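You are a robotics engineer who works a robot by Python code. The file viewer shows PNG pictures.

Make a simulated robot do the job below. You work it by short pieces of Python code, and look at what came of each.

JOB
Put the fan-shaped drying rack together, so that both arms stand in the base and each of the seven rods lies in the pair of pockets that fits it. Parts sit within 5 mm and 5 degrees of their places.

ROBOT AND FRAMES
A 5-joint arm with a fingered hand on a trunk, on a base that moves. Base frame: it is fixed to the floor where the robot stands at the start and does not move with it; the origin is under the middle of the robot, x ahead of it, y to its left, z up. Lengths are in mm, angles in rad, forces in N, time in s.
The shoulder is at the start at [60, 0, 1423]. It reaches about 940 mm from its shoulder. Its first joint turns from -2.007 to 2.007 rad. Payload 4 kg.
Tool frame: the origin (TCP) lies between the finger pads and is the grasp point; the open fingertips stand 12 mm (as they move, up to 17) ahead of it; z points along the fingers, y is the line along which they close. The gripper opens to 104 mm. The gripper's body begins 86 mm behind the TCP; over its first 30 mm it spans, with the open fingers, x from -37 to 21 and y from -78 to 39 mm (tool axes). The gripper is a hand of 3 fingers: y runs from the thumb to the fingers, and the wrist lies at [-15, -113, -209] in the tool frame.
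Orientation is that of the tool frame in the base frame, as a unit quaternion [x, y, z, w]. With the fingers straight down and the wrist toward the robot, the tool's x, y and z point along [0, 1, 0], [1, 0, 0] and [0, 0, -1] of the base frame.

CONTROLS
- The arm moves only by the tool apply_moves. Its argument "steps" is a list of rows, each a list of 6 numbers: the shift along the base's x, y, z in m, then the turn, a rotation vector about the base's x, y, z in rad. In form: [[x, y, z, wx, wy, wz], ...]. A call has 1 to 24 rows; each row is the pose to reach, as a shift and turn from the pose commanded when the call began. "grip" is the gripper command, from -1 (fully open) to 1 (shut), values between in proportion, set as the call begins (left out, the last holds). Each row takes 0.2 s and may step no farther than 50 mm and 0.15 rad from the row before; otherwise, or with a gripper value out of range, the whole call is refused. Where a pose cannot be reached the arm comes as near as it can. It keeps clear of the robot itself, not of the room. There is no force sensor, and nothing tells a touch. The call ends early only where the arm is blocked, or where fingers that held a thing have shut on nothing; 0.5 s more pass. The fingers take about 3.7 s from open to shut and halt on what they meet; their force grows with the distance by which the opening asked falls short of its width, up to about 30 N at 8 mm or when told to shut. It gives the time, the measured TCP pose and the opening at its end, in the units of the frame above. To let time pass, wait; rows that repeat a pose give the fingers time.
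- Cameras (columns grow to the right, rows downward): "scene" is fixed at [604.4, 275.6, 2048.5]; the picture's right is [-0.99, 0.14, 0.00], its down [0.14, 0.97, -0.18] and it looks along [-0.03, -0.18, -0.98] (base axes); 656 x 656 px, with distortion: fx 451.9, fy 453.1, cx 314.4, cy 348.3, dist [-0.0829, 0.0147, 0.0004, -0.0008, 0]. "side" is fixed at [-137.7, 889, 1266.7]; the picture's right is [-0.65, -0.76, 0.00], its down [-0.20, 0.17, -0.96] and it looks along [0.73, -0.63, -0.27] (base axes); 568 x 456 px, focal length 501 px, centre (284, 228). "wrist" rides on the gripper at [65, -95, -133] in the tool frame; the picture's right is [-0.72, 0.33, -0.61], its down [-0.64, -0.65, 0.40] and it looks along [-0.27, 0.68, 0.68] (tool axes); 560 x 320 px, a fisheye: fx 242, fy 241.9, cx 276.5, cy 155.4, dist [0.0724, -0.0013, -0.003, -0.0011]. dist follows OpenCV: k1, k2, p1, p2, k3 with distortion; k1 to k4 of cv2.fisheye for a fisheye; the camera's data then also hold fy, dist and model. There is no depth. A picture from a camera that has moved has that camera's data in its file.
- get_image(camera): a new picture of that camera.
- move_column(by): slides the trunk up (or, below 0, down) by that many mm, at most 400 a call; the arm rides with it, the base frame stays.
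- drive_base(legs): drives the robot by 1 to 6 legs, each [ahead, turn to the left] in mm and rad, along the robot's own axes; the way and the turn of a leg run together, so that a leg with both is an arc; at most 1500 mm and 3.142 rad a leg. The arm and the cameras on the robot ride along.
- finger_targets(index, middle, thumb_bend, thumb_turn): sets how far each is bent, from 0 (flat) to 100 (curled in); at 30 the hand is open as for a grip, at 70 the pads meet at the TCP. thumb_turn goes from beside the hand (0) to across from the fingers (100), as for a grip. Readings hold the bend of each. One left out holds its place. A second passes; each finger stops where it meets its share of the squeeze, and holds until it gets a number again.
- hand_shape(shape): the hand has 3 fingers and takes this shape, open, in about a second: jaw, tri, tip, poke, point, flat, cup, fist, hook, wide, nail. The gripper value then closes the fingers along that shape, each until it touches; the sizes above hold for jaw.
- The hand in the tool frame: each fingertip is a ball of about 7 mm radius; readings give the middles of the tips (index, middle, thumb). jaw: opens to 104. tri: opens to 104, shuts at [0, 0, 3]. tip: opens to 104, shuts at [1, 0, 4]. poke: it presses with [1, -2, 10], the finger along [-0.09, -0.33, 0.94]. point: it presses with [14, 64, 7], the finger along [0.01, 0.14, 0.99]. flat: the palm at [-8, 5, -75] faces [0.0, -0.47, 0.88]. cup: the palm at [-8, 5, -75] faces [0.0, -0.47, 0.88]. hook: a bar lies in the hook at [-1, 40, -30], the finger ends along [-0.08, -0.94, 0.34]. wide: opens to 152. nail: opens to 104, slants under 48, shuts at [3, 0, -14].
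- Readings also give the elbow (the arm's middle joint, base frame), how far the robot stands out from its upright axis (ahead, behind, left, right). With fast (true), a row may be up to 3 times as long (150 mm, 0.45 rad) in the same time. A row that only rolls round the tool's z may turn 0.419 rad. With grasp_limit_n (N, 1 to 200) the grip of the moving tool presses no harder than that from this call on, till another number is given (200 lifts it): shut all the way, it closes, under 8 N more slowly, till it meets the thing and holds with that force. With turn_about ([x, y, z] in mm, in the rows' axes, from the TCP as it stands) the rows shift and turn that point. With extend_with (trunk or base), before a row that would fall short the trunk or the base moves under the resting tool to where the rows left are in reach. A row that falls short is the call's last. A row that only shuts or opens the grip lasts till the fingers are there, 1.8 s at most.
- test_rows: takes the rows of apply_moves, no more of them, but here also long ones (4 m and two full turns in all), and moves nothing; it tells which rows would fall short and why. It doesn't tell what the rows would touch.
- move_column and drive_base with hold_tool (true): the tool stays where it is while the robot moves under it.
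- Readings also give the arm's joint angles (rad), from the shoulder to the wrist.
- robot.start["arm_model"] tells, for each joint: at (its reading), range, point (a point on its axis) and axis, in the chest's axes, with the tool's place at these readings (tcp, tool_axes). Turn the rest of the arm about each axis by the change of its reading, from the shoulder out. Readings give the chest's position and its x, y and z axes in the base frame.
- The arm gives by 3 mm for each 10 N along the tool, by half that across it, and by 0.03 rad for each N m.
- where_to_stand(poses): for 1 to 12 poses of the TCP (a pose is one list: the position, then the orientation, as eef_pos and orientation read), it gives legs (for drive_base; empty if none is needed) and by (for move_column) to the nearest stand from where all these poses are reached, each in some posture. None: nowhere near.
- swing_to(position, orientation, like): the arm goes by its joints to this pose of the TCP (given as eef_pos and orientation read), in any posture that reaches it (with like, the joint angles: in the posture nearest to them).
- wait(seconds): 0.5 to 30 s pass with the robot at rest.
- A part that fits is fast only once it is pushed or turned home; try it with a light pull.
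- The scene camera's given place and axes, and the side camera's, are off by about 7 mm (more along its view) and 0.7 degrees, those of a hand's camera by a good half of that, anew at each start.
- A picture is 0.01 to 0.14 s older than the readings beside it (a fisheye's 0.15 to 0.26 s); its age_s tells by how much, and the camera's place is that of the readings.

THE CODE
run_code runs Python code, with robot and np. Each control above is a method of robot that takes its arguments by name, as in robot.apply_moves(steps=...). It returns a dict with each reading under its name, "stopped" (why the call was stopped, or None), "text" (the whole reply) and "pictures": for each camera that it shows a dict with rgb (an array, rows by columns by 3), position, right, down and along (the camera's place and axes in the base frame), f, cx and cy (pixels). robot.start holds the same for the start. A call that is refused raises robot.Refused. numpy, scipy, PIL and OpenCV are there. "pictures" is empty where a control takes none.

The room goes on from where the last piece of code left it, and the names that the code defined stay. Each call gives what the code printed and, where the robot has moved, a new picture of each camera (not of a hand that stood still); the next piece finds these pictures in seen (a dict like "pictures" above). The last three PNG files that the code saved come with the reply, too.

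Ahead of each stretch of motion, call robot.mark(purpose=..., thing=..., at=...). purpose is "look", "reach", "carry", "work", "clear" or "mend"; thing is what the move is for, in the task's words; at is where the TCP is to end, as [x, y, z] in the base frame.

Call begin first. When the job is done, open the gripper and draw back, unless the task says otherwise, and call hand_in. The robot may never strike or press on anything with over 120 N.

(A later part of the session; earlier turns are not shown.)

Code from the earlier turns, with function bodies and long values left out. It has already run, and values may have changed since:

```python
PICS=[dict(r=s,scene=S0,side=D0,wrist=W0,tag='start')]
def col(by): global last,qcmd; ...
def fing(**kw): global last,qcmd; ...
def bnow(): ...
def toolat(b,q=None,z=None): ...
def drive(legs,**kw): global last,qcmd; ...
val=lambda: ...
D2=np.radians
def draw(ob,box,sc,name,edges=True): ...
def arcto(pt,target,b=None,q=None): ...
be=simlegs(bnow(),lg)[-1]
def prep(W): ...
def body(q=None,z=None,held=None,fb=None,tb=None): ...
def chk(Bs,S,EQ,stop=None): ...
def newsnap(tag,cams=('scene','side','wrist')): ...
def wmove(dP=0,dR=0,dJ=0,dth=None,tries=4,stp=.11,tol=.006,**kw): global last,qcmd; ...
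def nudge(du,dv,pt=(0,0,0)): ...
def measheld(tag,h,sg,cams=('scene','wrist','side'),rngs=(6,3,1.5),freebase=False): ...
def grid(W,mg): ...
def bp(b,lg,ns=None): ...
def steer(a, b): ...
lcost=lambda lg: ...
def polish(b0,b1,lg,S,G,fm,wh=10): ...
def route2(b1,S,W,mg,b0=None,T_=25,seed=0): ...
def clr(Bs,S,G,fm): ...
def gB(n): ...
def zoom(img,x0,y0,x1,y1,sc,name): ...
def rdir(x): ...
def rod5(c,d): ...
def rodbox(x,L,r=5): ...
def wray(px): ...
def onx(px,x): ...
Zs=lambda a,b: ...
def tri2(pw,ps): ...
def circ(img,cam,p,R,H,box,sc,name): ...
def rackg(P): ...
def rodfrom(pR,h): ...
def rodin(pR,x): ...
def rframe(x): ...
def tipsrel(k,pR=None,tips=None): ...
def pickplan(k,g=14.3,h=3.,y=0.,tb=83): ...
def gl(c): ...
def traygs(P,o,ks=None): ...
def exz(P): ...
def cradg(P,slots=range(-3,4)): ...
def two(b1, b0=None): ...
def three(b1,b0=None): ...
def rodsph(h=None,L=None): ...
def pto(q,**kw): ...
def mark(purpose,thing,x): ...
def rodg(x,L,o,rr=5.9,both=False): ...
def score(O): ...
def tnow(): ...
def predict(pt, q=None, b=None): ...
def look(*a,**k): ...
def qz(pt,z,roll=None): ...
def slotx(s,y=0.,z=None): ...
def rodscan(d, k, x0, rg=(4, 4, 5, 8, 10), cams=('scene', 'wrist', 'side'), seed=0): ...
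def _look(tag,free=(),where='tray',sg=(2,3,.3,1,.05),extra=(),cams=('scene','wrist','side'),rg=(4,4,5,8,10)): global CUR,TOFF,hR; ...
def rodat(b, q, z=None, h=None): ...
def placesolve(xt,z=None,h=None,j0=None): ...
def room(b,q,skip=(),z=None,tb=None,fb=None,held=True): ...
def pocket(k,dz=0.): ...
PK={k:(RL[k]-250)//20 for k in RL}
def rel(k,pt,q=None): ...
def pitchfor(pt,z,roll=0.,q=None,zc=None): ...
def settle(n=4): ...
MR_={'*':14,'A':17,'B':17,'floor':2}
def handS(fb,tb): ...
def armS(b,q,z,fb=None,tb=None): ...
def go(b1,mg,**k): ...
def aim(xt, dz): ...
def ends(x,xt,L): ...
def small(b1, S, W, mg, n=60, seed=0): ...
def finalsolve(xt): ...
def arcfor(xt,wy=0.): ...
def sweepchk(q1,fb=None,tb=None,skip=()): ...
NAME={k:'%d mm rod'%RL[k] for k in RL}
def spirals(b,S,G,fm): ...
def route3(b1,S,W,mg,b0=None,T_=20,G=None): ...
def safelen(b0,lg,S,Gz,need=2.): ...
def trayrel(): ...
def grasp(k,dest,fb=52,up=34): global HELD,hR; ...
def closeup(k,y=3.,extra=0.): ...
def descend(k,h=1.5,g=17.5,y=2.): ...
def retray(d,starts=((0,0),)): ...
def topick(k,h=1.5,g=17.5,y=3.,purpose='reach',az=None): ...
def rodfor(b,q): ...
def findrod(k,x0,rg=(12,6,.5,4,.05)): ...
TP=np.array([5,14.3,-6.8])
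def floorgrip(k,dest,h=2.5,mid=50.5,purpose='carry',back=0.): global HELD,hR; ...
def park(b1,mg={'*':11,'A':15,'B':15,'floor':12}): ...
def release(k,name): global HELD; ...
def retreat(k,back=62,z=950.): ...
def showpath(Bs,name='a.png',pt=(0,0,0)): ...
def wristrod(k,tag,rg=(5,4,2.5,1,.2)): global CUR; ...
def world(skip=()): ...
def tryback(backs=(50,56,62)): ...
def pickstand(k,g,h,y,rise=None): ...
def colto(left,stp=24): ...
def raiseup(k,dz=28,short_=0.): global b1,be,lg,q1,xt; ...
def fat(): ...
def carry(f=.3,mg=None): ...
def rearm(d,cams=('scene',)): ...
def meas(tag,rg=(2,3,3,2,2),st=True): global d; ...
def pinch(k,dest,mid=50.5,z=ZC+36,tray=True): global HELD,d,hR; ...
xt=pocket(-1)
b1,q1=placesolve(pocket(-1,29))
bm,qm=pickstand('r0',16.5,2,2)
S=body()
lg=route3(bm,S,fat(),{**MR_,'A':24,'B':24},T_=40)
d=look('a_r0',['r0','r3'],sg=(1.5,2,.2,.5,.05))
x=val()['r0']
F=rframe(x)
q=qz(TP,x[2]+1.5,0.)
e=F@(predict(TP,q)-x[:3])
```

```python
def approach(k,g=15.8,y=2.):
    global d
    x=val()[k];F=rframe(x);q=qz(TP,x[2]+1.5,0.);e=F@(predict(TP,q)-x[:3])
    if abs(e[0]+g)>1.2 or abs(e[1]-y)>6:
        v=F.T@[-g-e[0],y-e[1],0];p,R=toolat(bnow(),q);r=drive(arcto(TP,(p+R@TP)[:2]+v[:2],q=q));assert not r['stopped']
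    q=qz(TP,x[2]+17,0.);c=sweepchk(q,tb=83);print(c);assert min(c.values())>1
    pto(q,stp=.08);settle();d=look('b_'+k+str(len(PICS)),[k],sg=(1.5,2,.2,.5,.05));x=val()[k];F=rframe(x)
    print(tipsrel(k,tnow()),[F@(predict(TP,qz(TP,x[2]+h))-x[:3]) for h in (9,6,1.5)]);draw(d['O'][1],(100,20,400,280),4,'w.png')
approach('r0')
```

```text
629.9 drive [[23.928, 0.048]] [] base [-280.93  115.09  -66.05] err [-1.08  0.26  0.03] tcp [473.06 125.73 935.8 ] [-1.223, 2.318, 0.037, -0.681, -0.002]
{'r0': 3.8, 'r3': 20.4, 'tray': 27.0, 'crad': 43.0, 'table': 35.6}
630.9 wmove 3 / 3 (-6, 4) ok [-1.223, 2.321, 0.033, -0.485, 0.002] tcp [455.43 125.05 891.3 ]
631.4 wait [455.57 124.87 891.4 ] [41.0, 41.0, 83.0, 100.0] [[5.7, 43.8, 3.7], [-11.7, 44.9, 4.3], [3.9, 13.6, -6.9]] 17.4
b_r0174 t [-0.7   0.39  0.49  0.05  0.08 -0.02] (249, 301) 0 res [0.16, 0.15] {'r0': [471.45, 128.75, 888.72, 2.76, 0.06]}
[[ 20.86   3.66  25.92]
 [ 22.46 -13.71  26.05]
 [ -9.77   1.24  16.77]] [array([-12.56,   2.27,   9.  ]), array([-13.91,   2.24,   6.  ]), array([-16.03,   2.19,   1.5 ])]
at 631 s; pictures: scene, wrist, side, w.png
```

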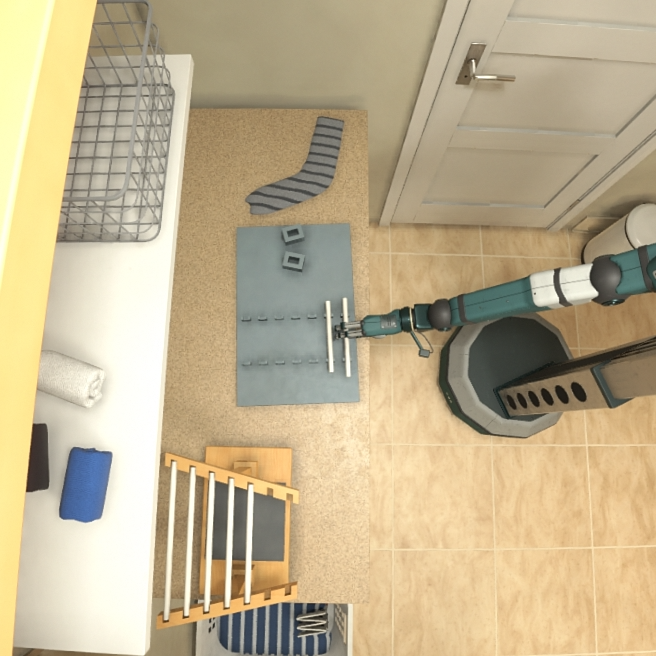

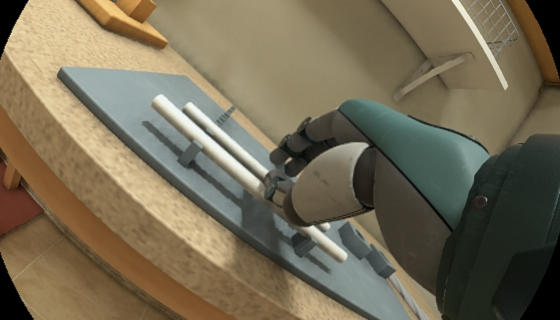

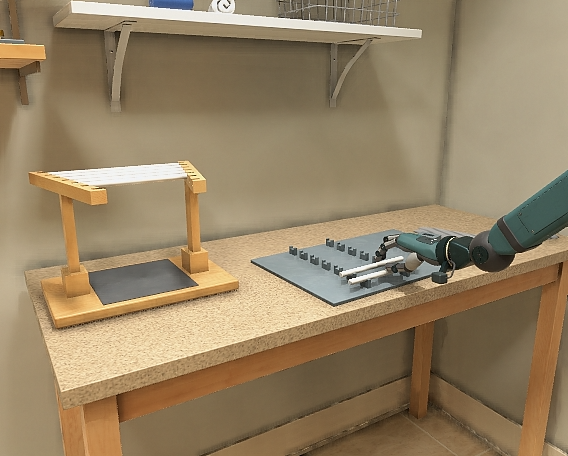

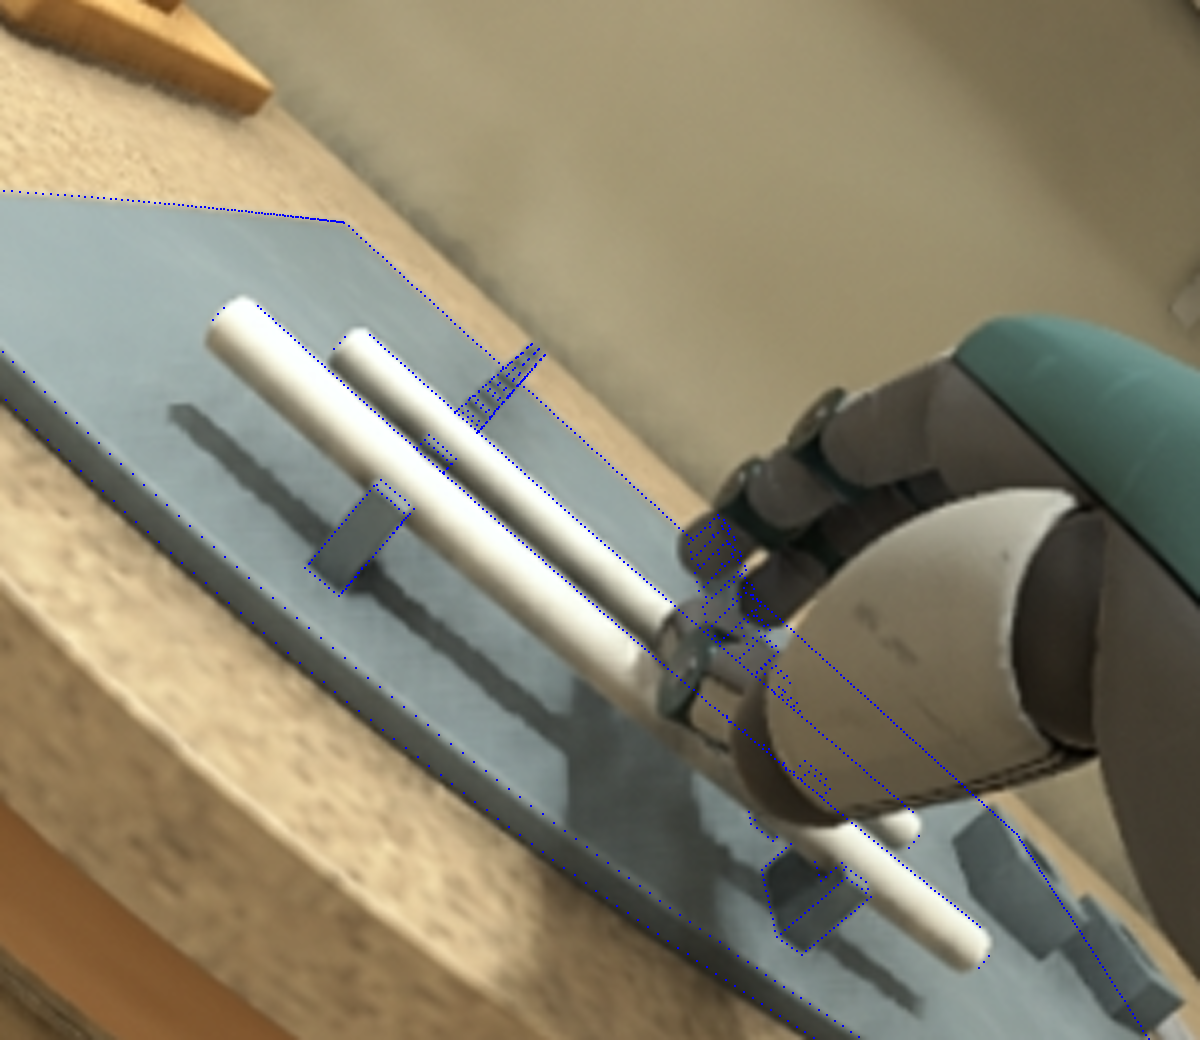

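```python
def cradlegrip(k):
    global d
    x=val()[k];pto(qz(TP,x[2]+1.2),stp=.04);settle();d=look('c_'+k+str(len(PICS)),[k],sg=(1.5,2,.2,.5,.05));x=val()[k];F=rframe(x);e=F@(predict(TP)-x[:3]);print(e,tipsrel(k,tnow()))
    assert -19<e[0]<-12 and e[2]<3.2
    closeup(k,y=2.,extra=-.8);pinch(k,pocket(PK[k]))
cradlegrip('r0')
```

```text
632.2 wmove 2 / 2 (-3, 4) ok [-1.223, 2.318, 0.038, -0.417, 0.005] tcp [447.87 124.82 876.6 ]
632.7 wait [447.89 124.72 876.5 ] [41.0, 41.0, 83.0, 100.0] [[5.7, 43.8, 3.7], [-11.7, 44.9, 4.3], [4.3, 14.1, -8.7]] 17.5
c_r0175 t [-0.38  0.57  0.81  0.04  0.02 -0.01] (216, 265) 0 res [0.16, 0.14] {'r0': [472.52, 128.84, 888.71, 2.95, 0.07]}
[-16.77   2.66   1.64] [[ 13.81   3.86   8.26]
 [ 15.37 -13.52   8.25]
 [-17.93   1.93   3.14]]
633.4 drive [[7.478, 0.009]] [] base [-275.61  105.53  -65.6 ] err [ 2.23 -2.54 -0.04] tcp [451.02 122.3  876.7 ] [-1.223, 2.32, 0.035, -0.415, 0.005]
thumb at [-12.    -1.21   1.69] [5.0, 14.0, -6.9]
634.6 fing {'index': 52, 'middle': 50.5} None [50.0, 50.0, 79.0, 100.0] [[7.2, 32.1, 3.7], [-10.8, 33.1, 3.8], [3.8, 14.3, -7.1]] 5.3
635.9 wmove 4 / 4 (-9, 5) ok [-1.223, 2.321, 0.035, -0.586, 0.005] tcp [467.07 124.54 912.7 ]
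636.4 wait [467.09 124.44 912.7 ] [50.0, 50.0, 80.0, 100.0] [[6.3, 33.0, 4.1], [-10.7, 33.0, 3.7], [3.9, 13.6, -6.4]] 7.0
636.9 wait [467.09 124.44 912.7 ] [50.0, 50.0, 80.0, 100.0] [[6.3, 33.0, 4.1], [-10.7, 33.0, 3.7], [3.9, 13.6, -6.4]] 7.0
tray moved [ 0.09 -0.05  0.02] (198, 226) from start [22.27 -6.91  3.21]
fr0177 t [-0.28  1.    0.33  0.02 -0.02 -0.01] (274, 340) 74 res [0.17, 0.14] {'r0': [486.57, 130.73, 926.77, 3.27, 4.34]}
 in hand [ 3.88 24.23  3.29] [ 3.53 -2.2 ] [[6.3, 33.0, 4.1], [-10.7, 33.0, 3.7], [3.9, 13.6, -6.4]]
[[  7.04   2.93   5.04]
 [  7.12 -14.01   6.52]
 [-14.38  -0.26   0.2 ]]
at 637 s; pictures: scene, wrist, side, w.png
```

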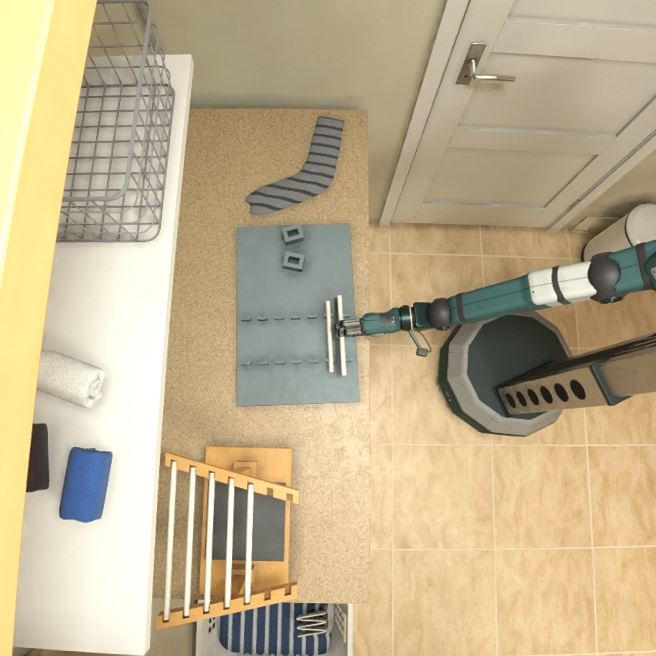

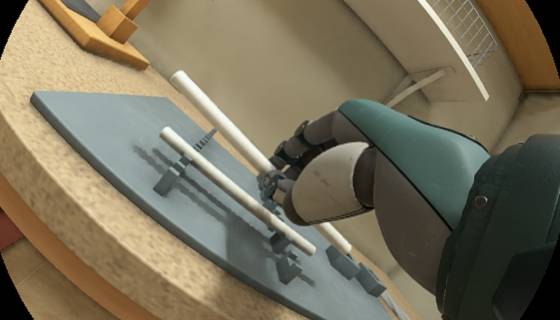

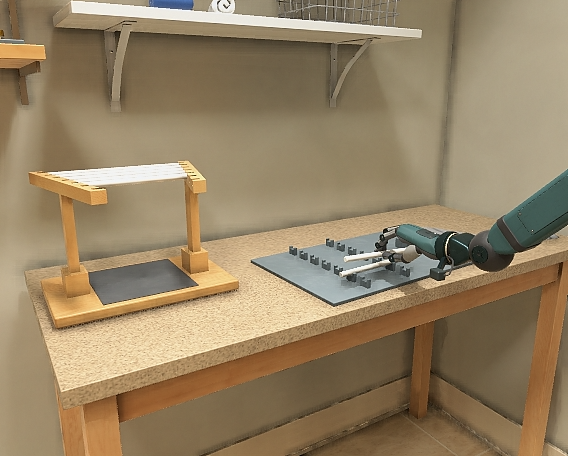

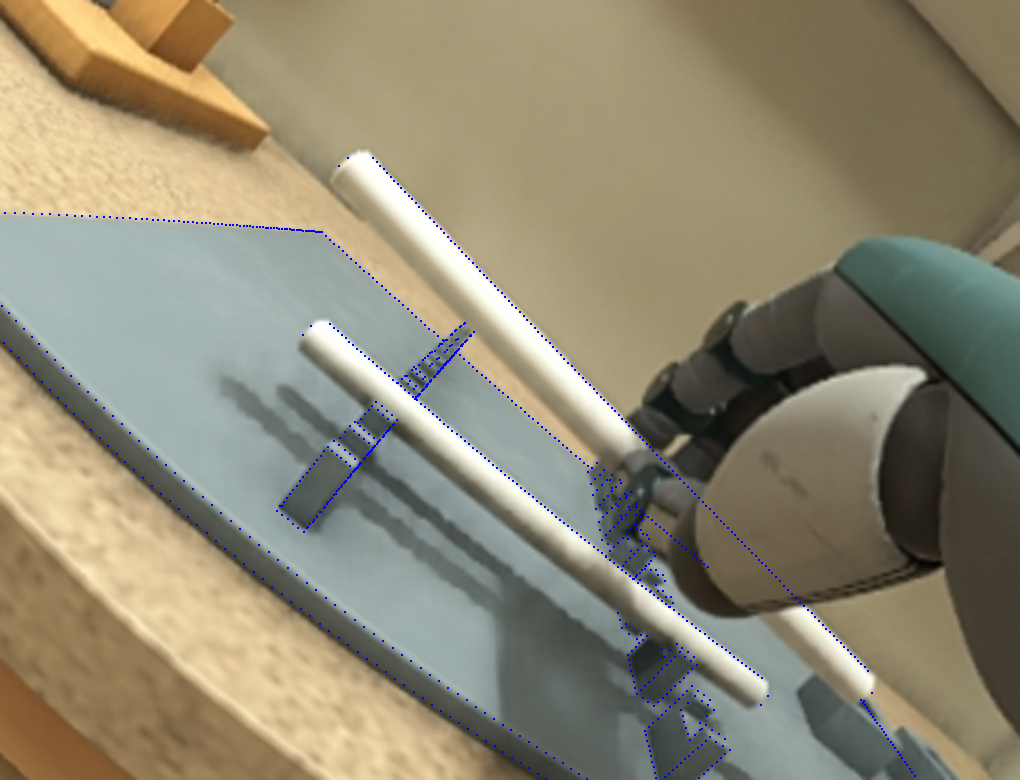

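```python
def raiseup(k,dz=28,short_=0.):
    global xt,b1,q1,lg,be
    ent=lambda b:b-short_*np.array([np.cos(D2(b[2])),np.sin(D2(b[2])),0])
    xt=pocket(PK[k]);b1,q1=placesolve(pocket(PK[k],dz));qu=q1.copy();qu[3]=-1.75;c=sweepchk(qu);print(c,room(ent(b1),qu));assert min(c.values())>10
    pto(qu,stp=.12);settle();assert last['width']>4.6
    d=look('u_'+k+str(len(PICS)),where='rack');rearm(d);xt=pocket(PK[k])
    b1,q1=placesolve(pocket(PK[k],dz));be=ent(b1);print(b1,q1,room(b1,q1),room(b1,q1,held=False))
    S=body(held=rodsph());lg=route3(be,S,fat(),{**MR_,'A':27,'B':27},T_=30);print(chk(bp(bnow(),lg),S,prep(world())));showpath(bp(bnow(),lg))
    draw(d['O'][1],(60,20,400,280),3,'w.png')
raiseup('r0',dz=29,short_=3)
```

```text
{'table': 50.4, 'tray': 41.8, 'crad': 25.2, 'r3': 28.9} {}
639.3 wmove 10 / 10 (-5, 5) ok [-1.225, 2.325, 0.026, -1.747, -0.082] tcp [ 408.65  118.67 1167.7 ]
639.8 wait [ 408.83  118.8  1167.4 ] [50.0, 50.0, 80.0, 100.0] [[6.3, 33.0, 4.1], [-10.7, 33.0, 3.7], [3.9, 13.6, -6.4]] 6.9
u_r0178 t [-0.26 -0.07 -0.22 -0.01 -0.01 -0.04] (0, 0) 75 res [0.15, 0.09] {'r0': [403.95, 123.08, 1190.74, 3.7, -0.08]}
 in hand [ 4.14 24.76  3.68] [ 3.42 -2.05] [[6.3, 33.0, 4.1], [-10.7, 33.0, 3.7], [3.9, 13.6, -6.4]]
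AL [-0.28  0.15  0.02  0.01 -0.08 -0.06]
BR [ 0.93  0.    0.07  0.01  0.27 -0.05]
[-94.55 626.19 -69.62] [-1.23  2.31  0.05 -1.44 -0.08] {'A': 14.3, 'B': 14.4, 'r5': 35.4} {'A': 52.6, 'B': 45.7, 'r5': 35.4}
route 1351 [[-34.06, -0.82], [-451.82, -0.03], [-76.03, 0.78]] 0
{'B': 27.7}
[-281.16  107.35 -114.31] [-89.49 629.   -65.62]
at 640 s; pictures: scene, wrist, side, a.png, w.png
```

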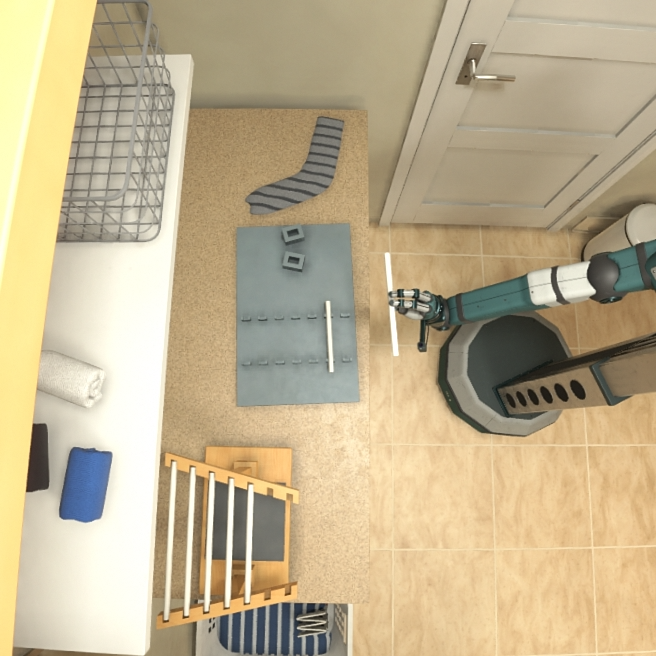

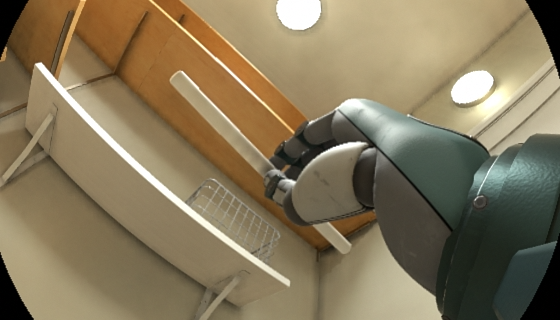

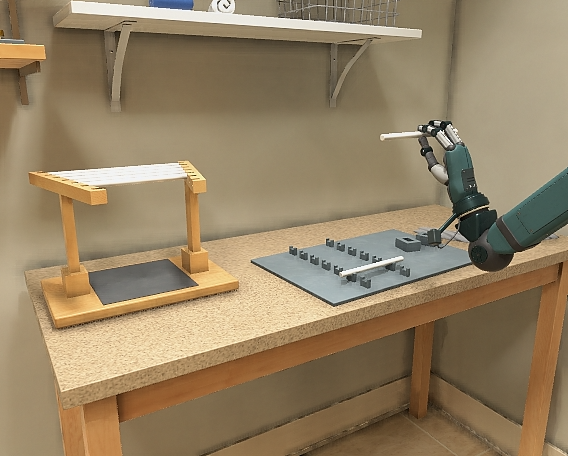

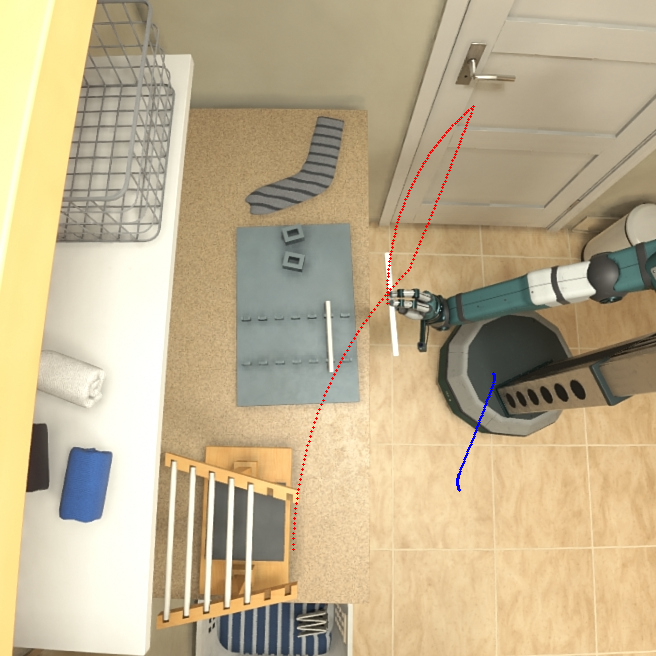

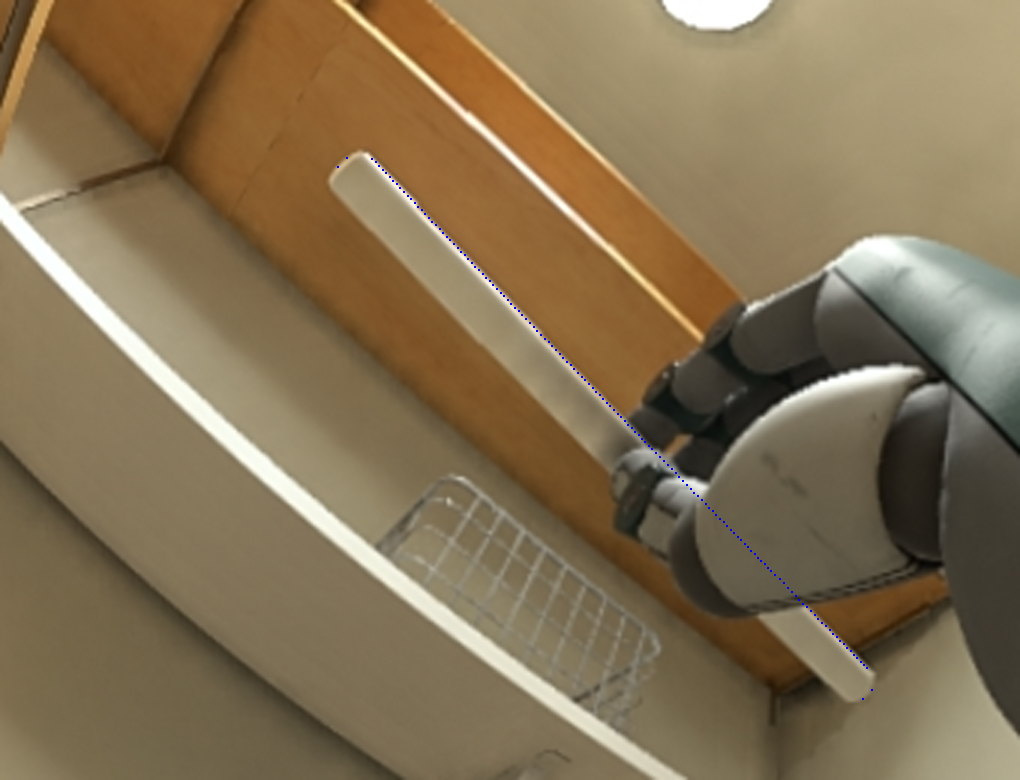

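```python
carry(.5,{**MR_,'A':24,'B':24})
settle();l,q,dn=finalsolve(xt);q,e=aim(xt,max(dn-3,20));c=sweepchk(q);print(c,e);assert min(c.values())>5
pto(q,stp=.1);lg,q,dn=meas('p_r0')
```

```text
{}
644.2 drive [[-34.059, -0.82], [-225.911, -0.015]] [] base [-191.35  350.27 -112.97] err [-1.76  1.91  0.48] tcp [ 280.31 -147.62 1167.  ] [-1.223, 2.314, 0.045, -1.758, -0.082]
 path {}
648.0 drive [[-302.335, 0.16], [7.981, 0.597]] [] base [-95.65 627.09 -69.61] err [-0.06 -1.91  0.01] tcp [ 588.63  588.35 1167.1 ] [-1.222, 2.32, 0.037, -1.752, -0.08]
648.5 wait [ 588.68  588.05 1167.2 ] [50.0, 50.0, 80.0, 100.0] [[6.3, 33.0, 4.1], [-10.7, 33.0, 3.7], [3.9, 13.6, -6.4]] 6.9
arc [1.0699, 0.0033] dq [0.331, 0.005] down 28.2 {'A': 52.6, 'B': 45.7, 'r5': 35.4} {'A': 50.2, 'B': 43.7, 'r5': 27.2}
{'B': 10.7, 'A': 10.7, 'r5': 33.3} [ 1.38 -1.4  25.18 -0.18  0.  ]
649.9 wmove 4 / 4 (-2, 5) ok [-1.222, 2.321, 0.035, -1.41, -0.08] tcp [ 636.66  588.45 1102.2 ]
650.4 wait [ 636.97  588.4  1102.5 ] [50.0, 50.0, 80.0, 100.0] [[6.3, 33.0, 4.1], [-10.7, 33.0, 3.7], [3.9, 13.6, -6.4]] 6.9
p_r0 t [ 0.83  0.99 -1.19 -0.02 -0.61 -0.15] (471, 607) 59 res [0.16, 0.21] {'r0': [641.12, 594.4, 1124.54, -0.09, -0.74]}
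 in hand [ 4.4  23.68  2.73] [ 2.91 -2.42] [[6.3, 33.0, 4.1], [-10.7, 33.0, 3.7], [3.9, 13.6, -6.4]]
ERR [ 0.04 -0.72 24.12 -0.1  -0.72] [[-0.1, -0.7, 25.4], [0.2, -0.7, 22.8]]
arc [-6.1633, -0.0073] dq [0.019, 0.015] down 20.1 {'A': 52.7, 'B': 44.4, 'r5': 34.1} {'A': 50.8, 'B': 42.5, 'r5': 25.1}
at 650 s; pictures: scene, wrist, side, w.png, s.png
```

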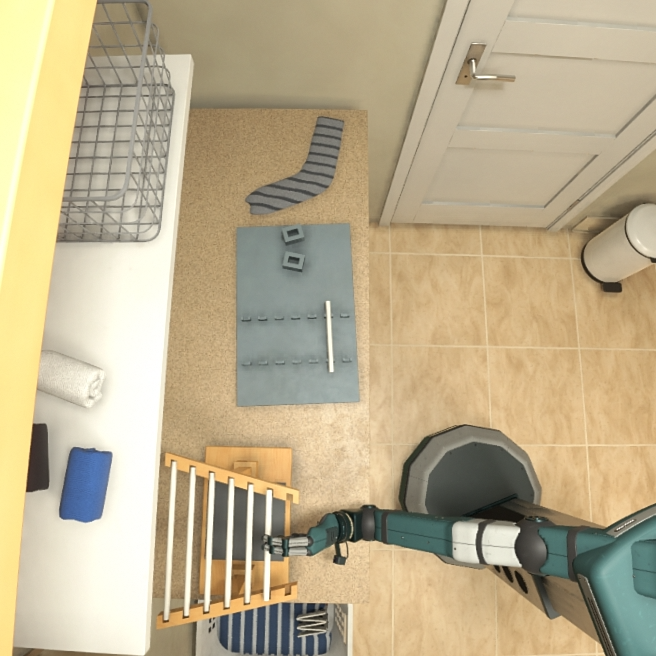

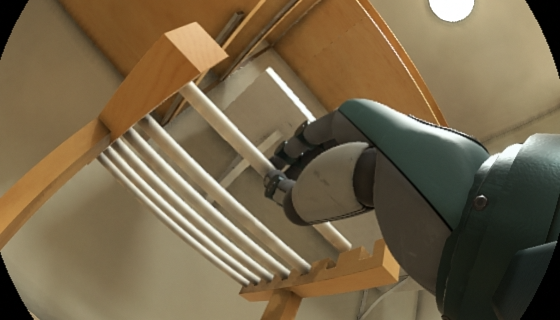

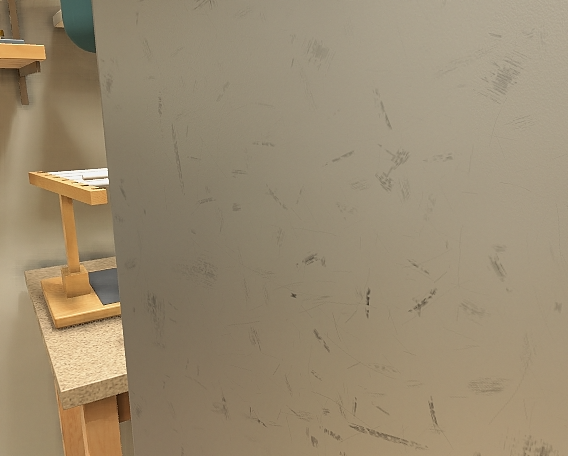

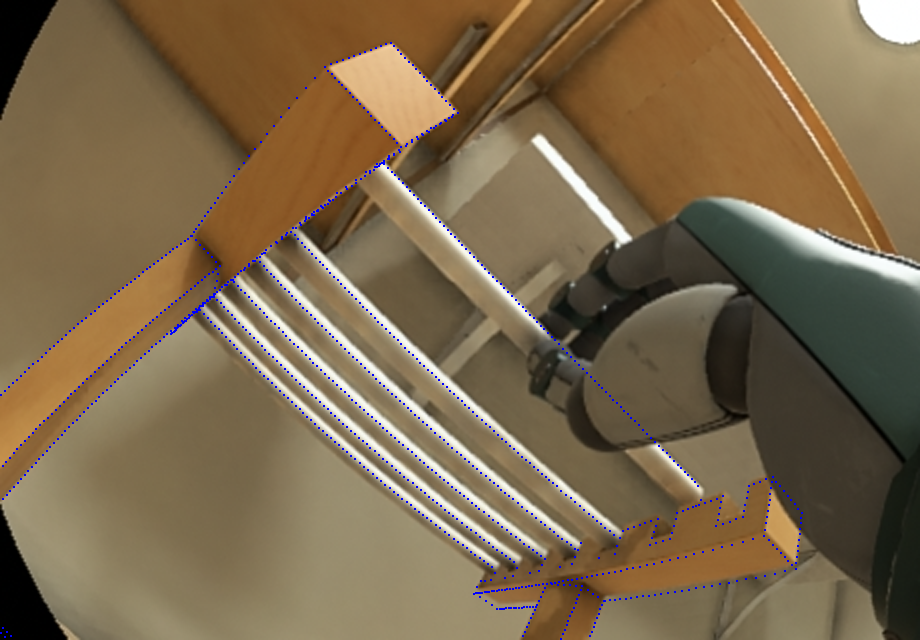

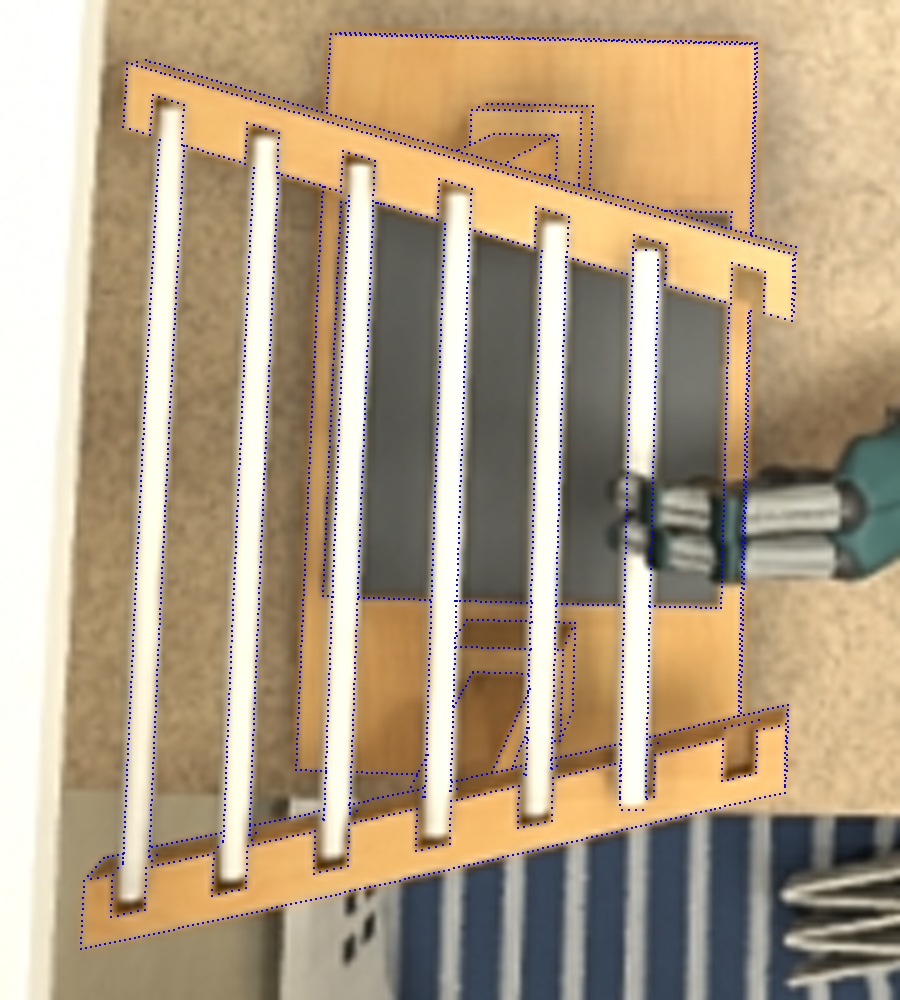

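```python
col(-22.5);lg,q,dn=meas('p2_r0',(2,3,4,2,4))
```

```text
651.3 col -22.5 ok [] [-1.222, 2.318, 0.042, -1.412, -0.079] z 1079.8 -22.7 23.0
651.8 wait [ 637.89  588.96 1079.8 ] [50.0, 50.0, 80.0, 100.0] [[6.3, 33.0, 4.1], [-10.7, 33.0, 3.7], [3.9, 13.6, -6.4]] 6.9
p2_r0 t [ 0.25  0.07 -1.3   0.05 -0.64 -0.09] (476, 588) 54 res [0.15, 0.21] {'r0': [640.71, 593.47, 1101.59, -0.16, -0.22]}
 in hand [ 3.62 23.93  2.59] [ 3.37 -2.26] [[6.3, 33.0, 4.1], [-10.7, 33.0, 3.7], [3.9, 13.6, -6.4]]
ERR [-0.38 -1.65  1.17 -0.18 -0.19] [[-0.7, -1.6, 1.5], [-0.1, -1.6, 0.8]]
arc [-1.1562, 0.0007] dq [0.006, 0.004] down -0.1 {'A': 49.2, 'B': 44.1, 'r5': 24.9} {'A': 49.2, 'B': 44.1, 'r5': 24.9}
at 652 s; pictures: scene, wrist, side, w.png, s.png
```

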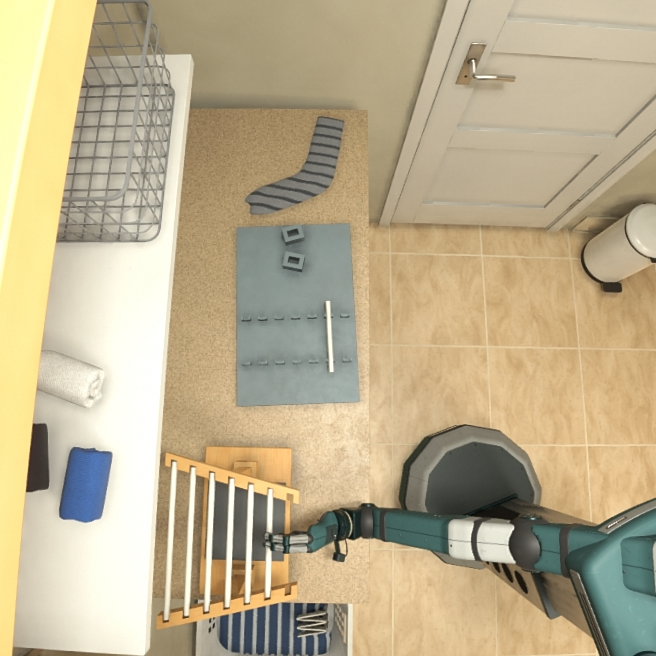

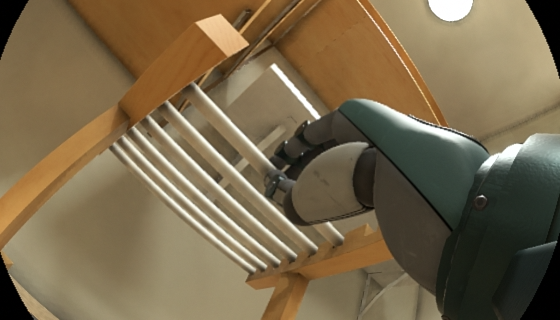

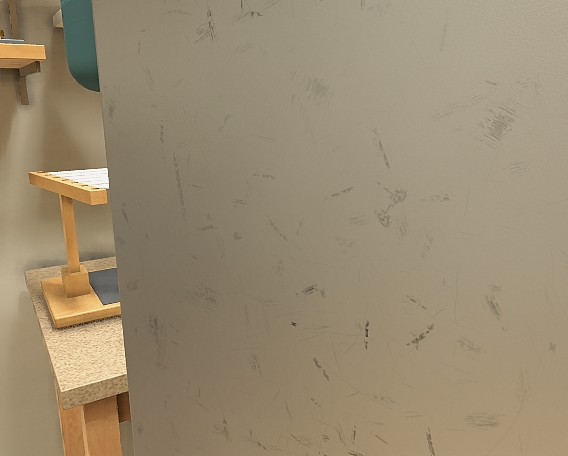

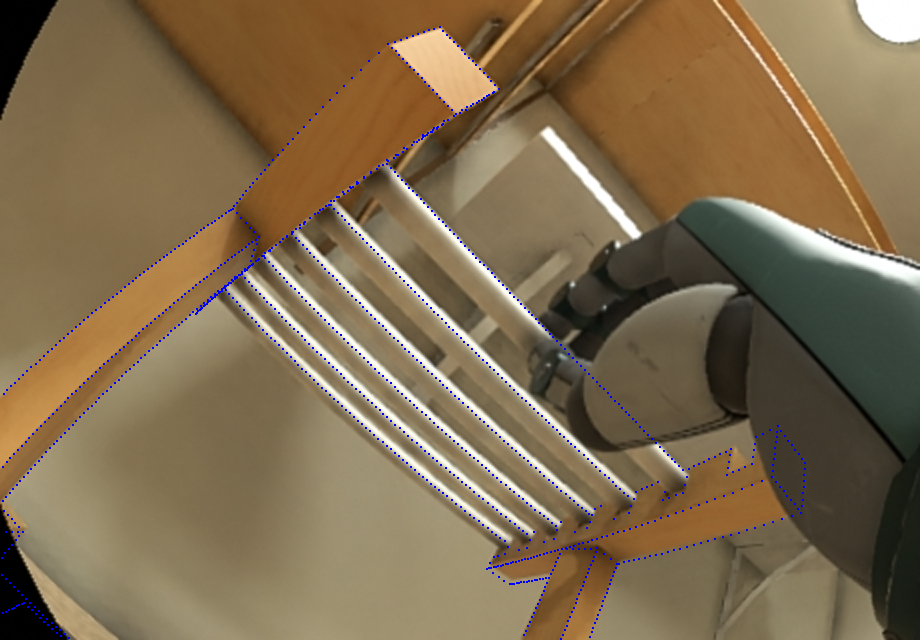

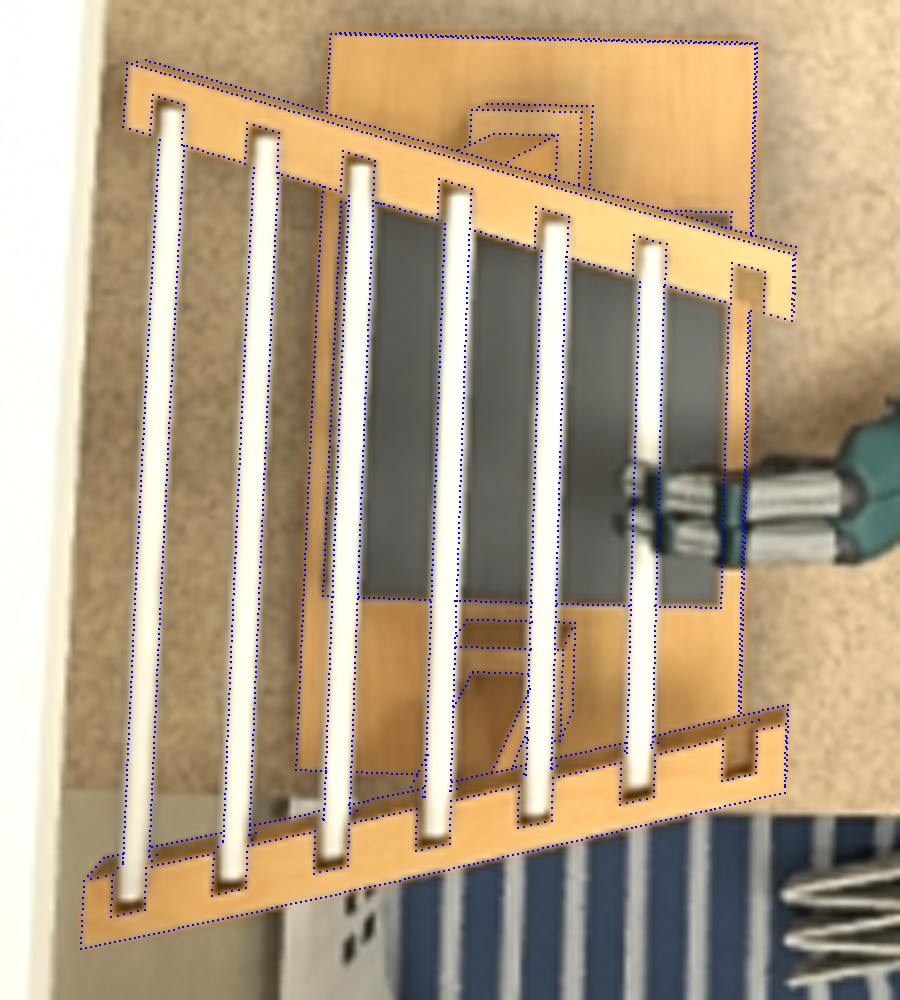

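```python
d=release('r0',NAME['r0']);rearm(d);tryback((56,62,68))
```

```text
653.5 fing {'index': 41, 'middle': 41, 'thumb_bend': 70} None [41.0, 41.0, 73.0, 100.0] [[6.4, 44.4, 4.1], [-11.0, 45.0, 4.3], [-0.9, -7.7, 3.1]] 38.2
654.0 wait [ 639.01  588.33 1079.  ] [41.0, 41.0, 73.0, 100.0] [[6.4, 44.4, 4.1], [-11.0, 45.0, 4.3], [-0.9, -7.7, 3.1]] 38.2
654.5 wait [ 639.01  588.33 1079.  ] [41.0, 41.0, 73.0, 100.0] [[6.4, 44.4, 4.1], [-11.0, 45.0, 4.3], [-0.9, -7.7, 3.1]] 38.2
Rr0 t [ 0.22  0.51 -0.64  0.08 -0.61 -0.08] (476, 610) 0 res [0.16, 0.21] {'r0': [640.51, 593.48, 1101.66, -0.27, -0.27]}
ends [[-1.1, -1.6, 1.7], [-0.1, -1.6, 0.8]] [[  2.69   4.12  20.12]
 [  2.24 -13.21  21.73]
 [  0.79  -6.13 -31.45]]
AL [-0.22  0.16  0.02  0.01 -0.06  0.01]
BR [ 0.05  0.07  0.    0.01  0.02 -0.01]
56 [[-139.49750520631525, -0.18531919277426842]] {'A': 50.2, 'B': 42.8, 'r0': 10.3, 'r5': 30.0}
   {'B': 45.3, 'r0': 10.6, 'A': 49.4, 'r5': 45.2, 'base': 54.5}
62 [[-154.2536762961871, -0.20579720100631088]] {'A': 50.2, 'B': 42.8, 'r0': 10.3, 'r5': 30.0}
   {'B': 44.2, 'r0': 15.2, 'A': 51.2, 'r5': 50.5, 'base': 55.6}
68 [[-168.9598905216859, -0.22638385726722113]] {'A': 50.2, 'B': 42.8, 'r0': 10.3, 'r5': 30.0}
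   {'B': 42.7, 'r0': 21.2, 'A': 53.3, 'r5': 56.5, 'base': 57.2}
at 654 s; pictures: scene, wrist, side, w.png, s.png
```

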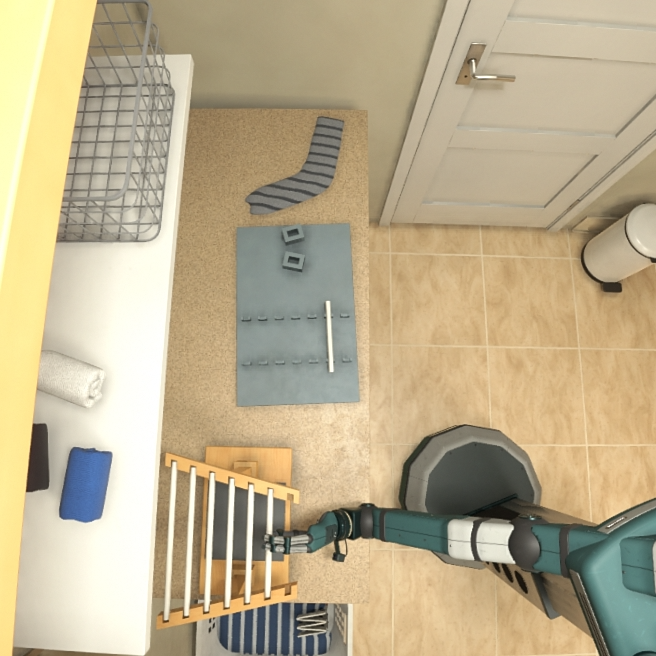

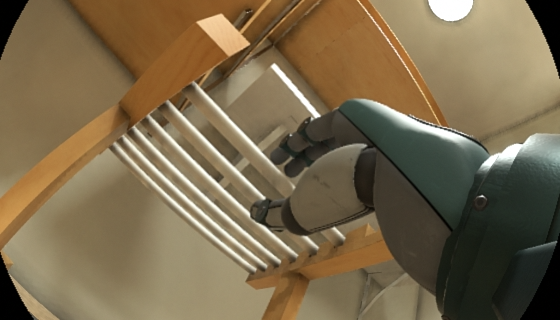

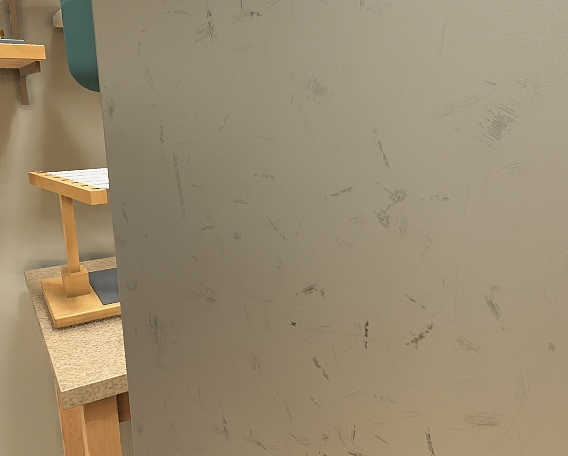

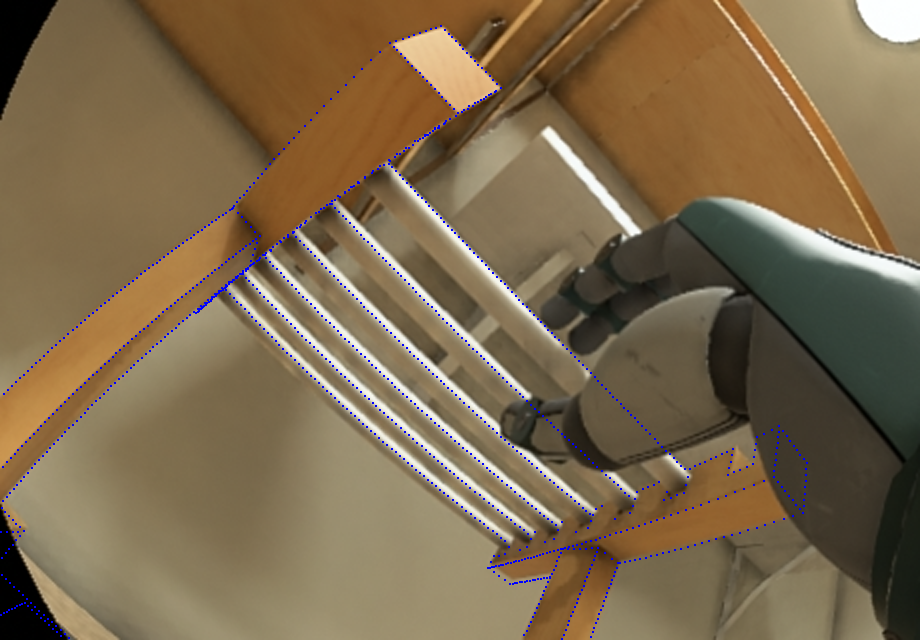

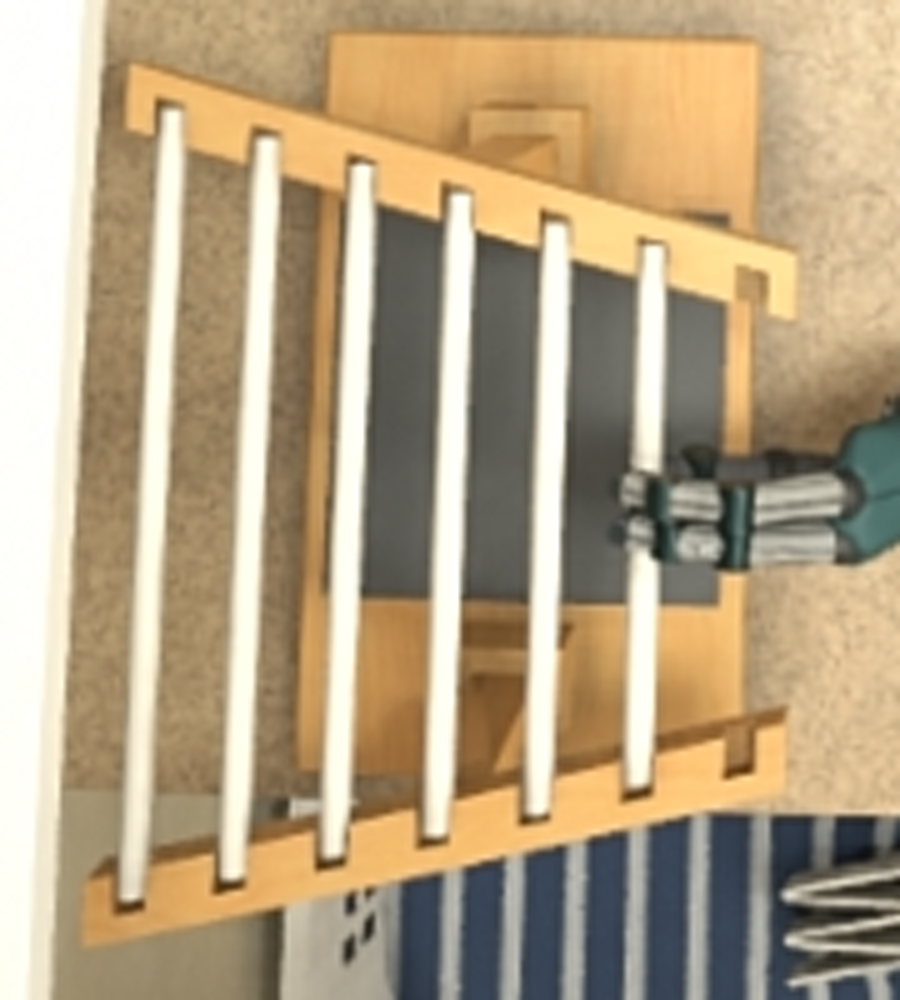

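```python
retreat('r0',back=62,z=935.);mark('reach',NAME['r3'],val()['r3']);fing(index=41,middle=41,thumb_bend=82)
retray(newsnap('x',('scene',)));print(val()['r3'])
bm,qm=pickstand('r3',15.5,2,2);print(bm,qm,room(bm,qm,tb=83))
S=body();lg=route3(bm,S,fat(),{**MR_,'A':27,'B':27},T_=40);print(chk(bp(bnow(),lg),S,prep(world())));showpath(bp(bnow(),lg))
```

```text
{'A': 50.2, 'B': 42.8, 'r0': 10.3, 'r5': 30.0}
656.7 drive [[-154.254, -0.206]] ["stopped in leg 1: the robot was blocked (arm near the robot's body); the commanded pose is now the measured one"] base [-118.85  699.08  -75.31] err [ 15.09 -77.85   6.13] tcp [ 607.64  588.03 1079.3 ] [-1.222, 2.311, 0.054, -1.419, -0.08]
Traceback (most recent call last):
  File "code274", line 1, in <module>
    retreat('r0',back=62,z=935.);mark('reach',NAME['r3'],val()['r3']);fing(index=41,middle=41,thumb_bend=82)
    ~~~~~~~^^^^^^^^^^^^^^^^^^^^^
  File "code222", line 3, in retreat
    r=drive(lg);assert not r['stopped'];colto(0,19)
                       ^^^^^^^^^^^^^^^^
AssertionError
at 657 s; pictures: scene, wrist, side
```

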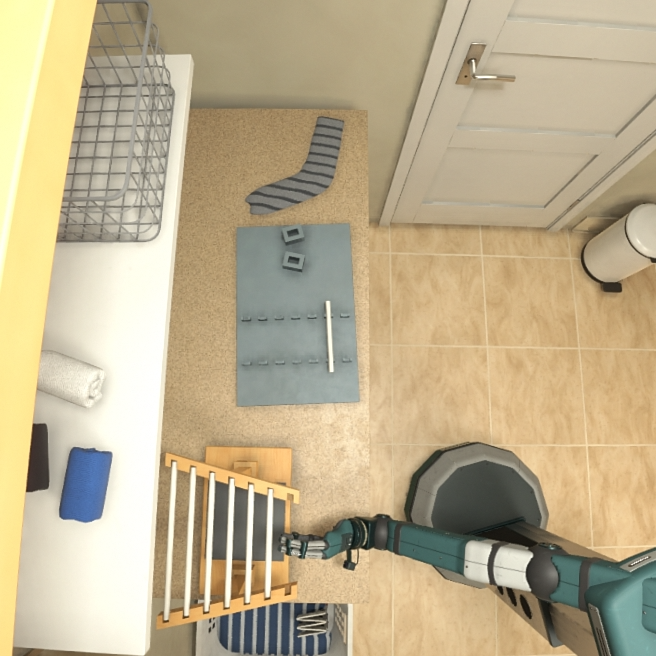

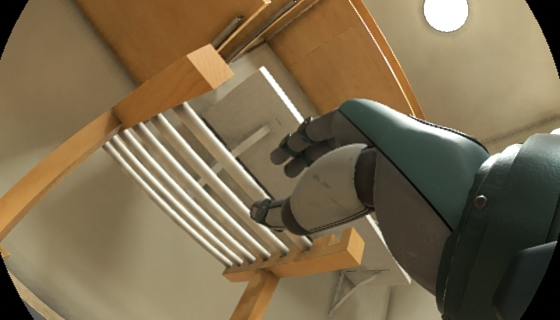

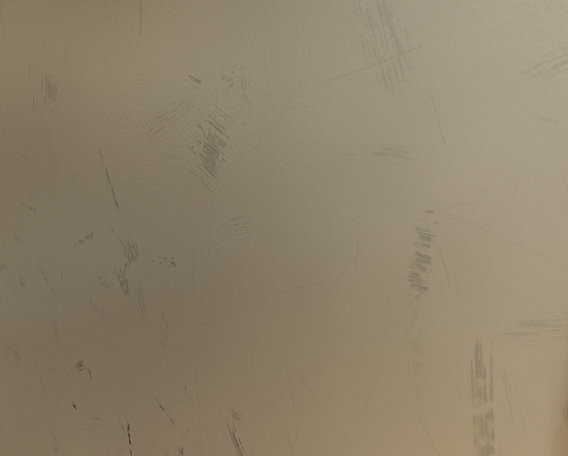

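```python
retreat('r0',back=31,z=935.);mark('reach',NAME['r3'],val()['r3']);fing(index=41,middle=41,thumb_bend=82)
retray(newsnap('x',('scene',)));print(val()['r3'])
bm,qm=pickstand('r3',15.5,2,2);print(bm,qm,room(bm,qm,tb=83))
S=body();lg=route3(bm,S,fat(),{**MR_,'A':27,'B':27},T_=40);print(chk(bp(bnow(),lg),S,prep(world())));showpath(bp(bnow(),lg))
```

```text
{'A': 54.4, 'B': 51.5, 'r0': 23.0, 'r5': 55.0}
658.7 drive [[-76.35, -0.104]] ["stopped in leg 1: the robot was blocked (arm near the robot's body); the commanded pose is now the measured one"] base [-125.41  727.19  -77.74] err [  8.93 -46.62   3.53] tcp [ 595.1   584.75 1077.9 ] [-1.22, 2.306, 0.066, -1.424, -0.079]
Traceback (most recent call last):
  File "code275", line 1, in <module>
    retreat('r0',back=31,z=935.);mark('reach',NAME['r3'],val()['r3']);fing(index=41,middle=41,thumb_bend=82)
    ~~~~~~~^^^^^^^^^^^^^^^^^^^^^
  File "code222", line 3, in retreat
    r=drive(lg);assert not r['stopped'];colto(0,19)
                       ^^^^^^^^^^^^^^^^
AssertionError
at 659 s; pictures: scene, wrist, side
```

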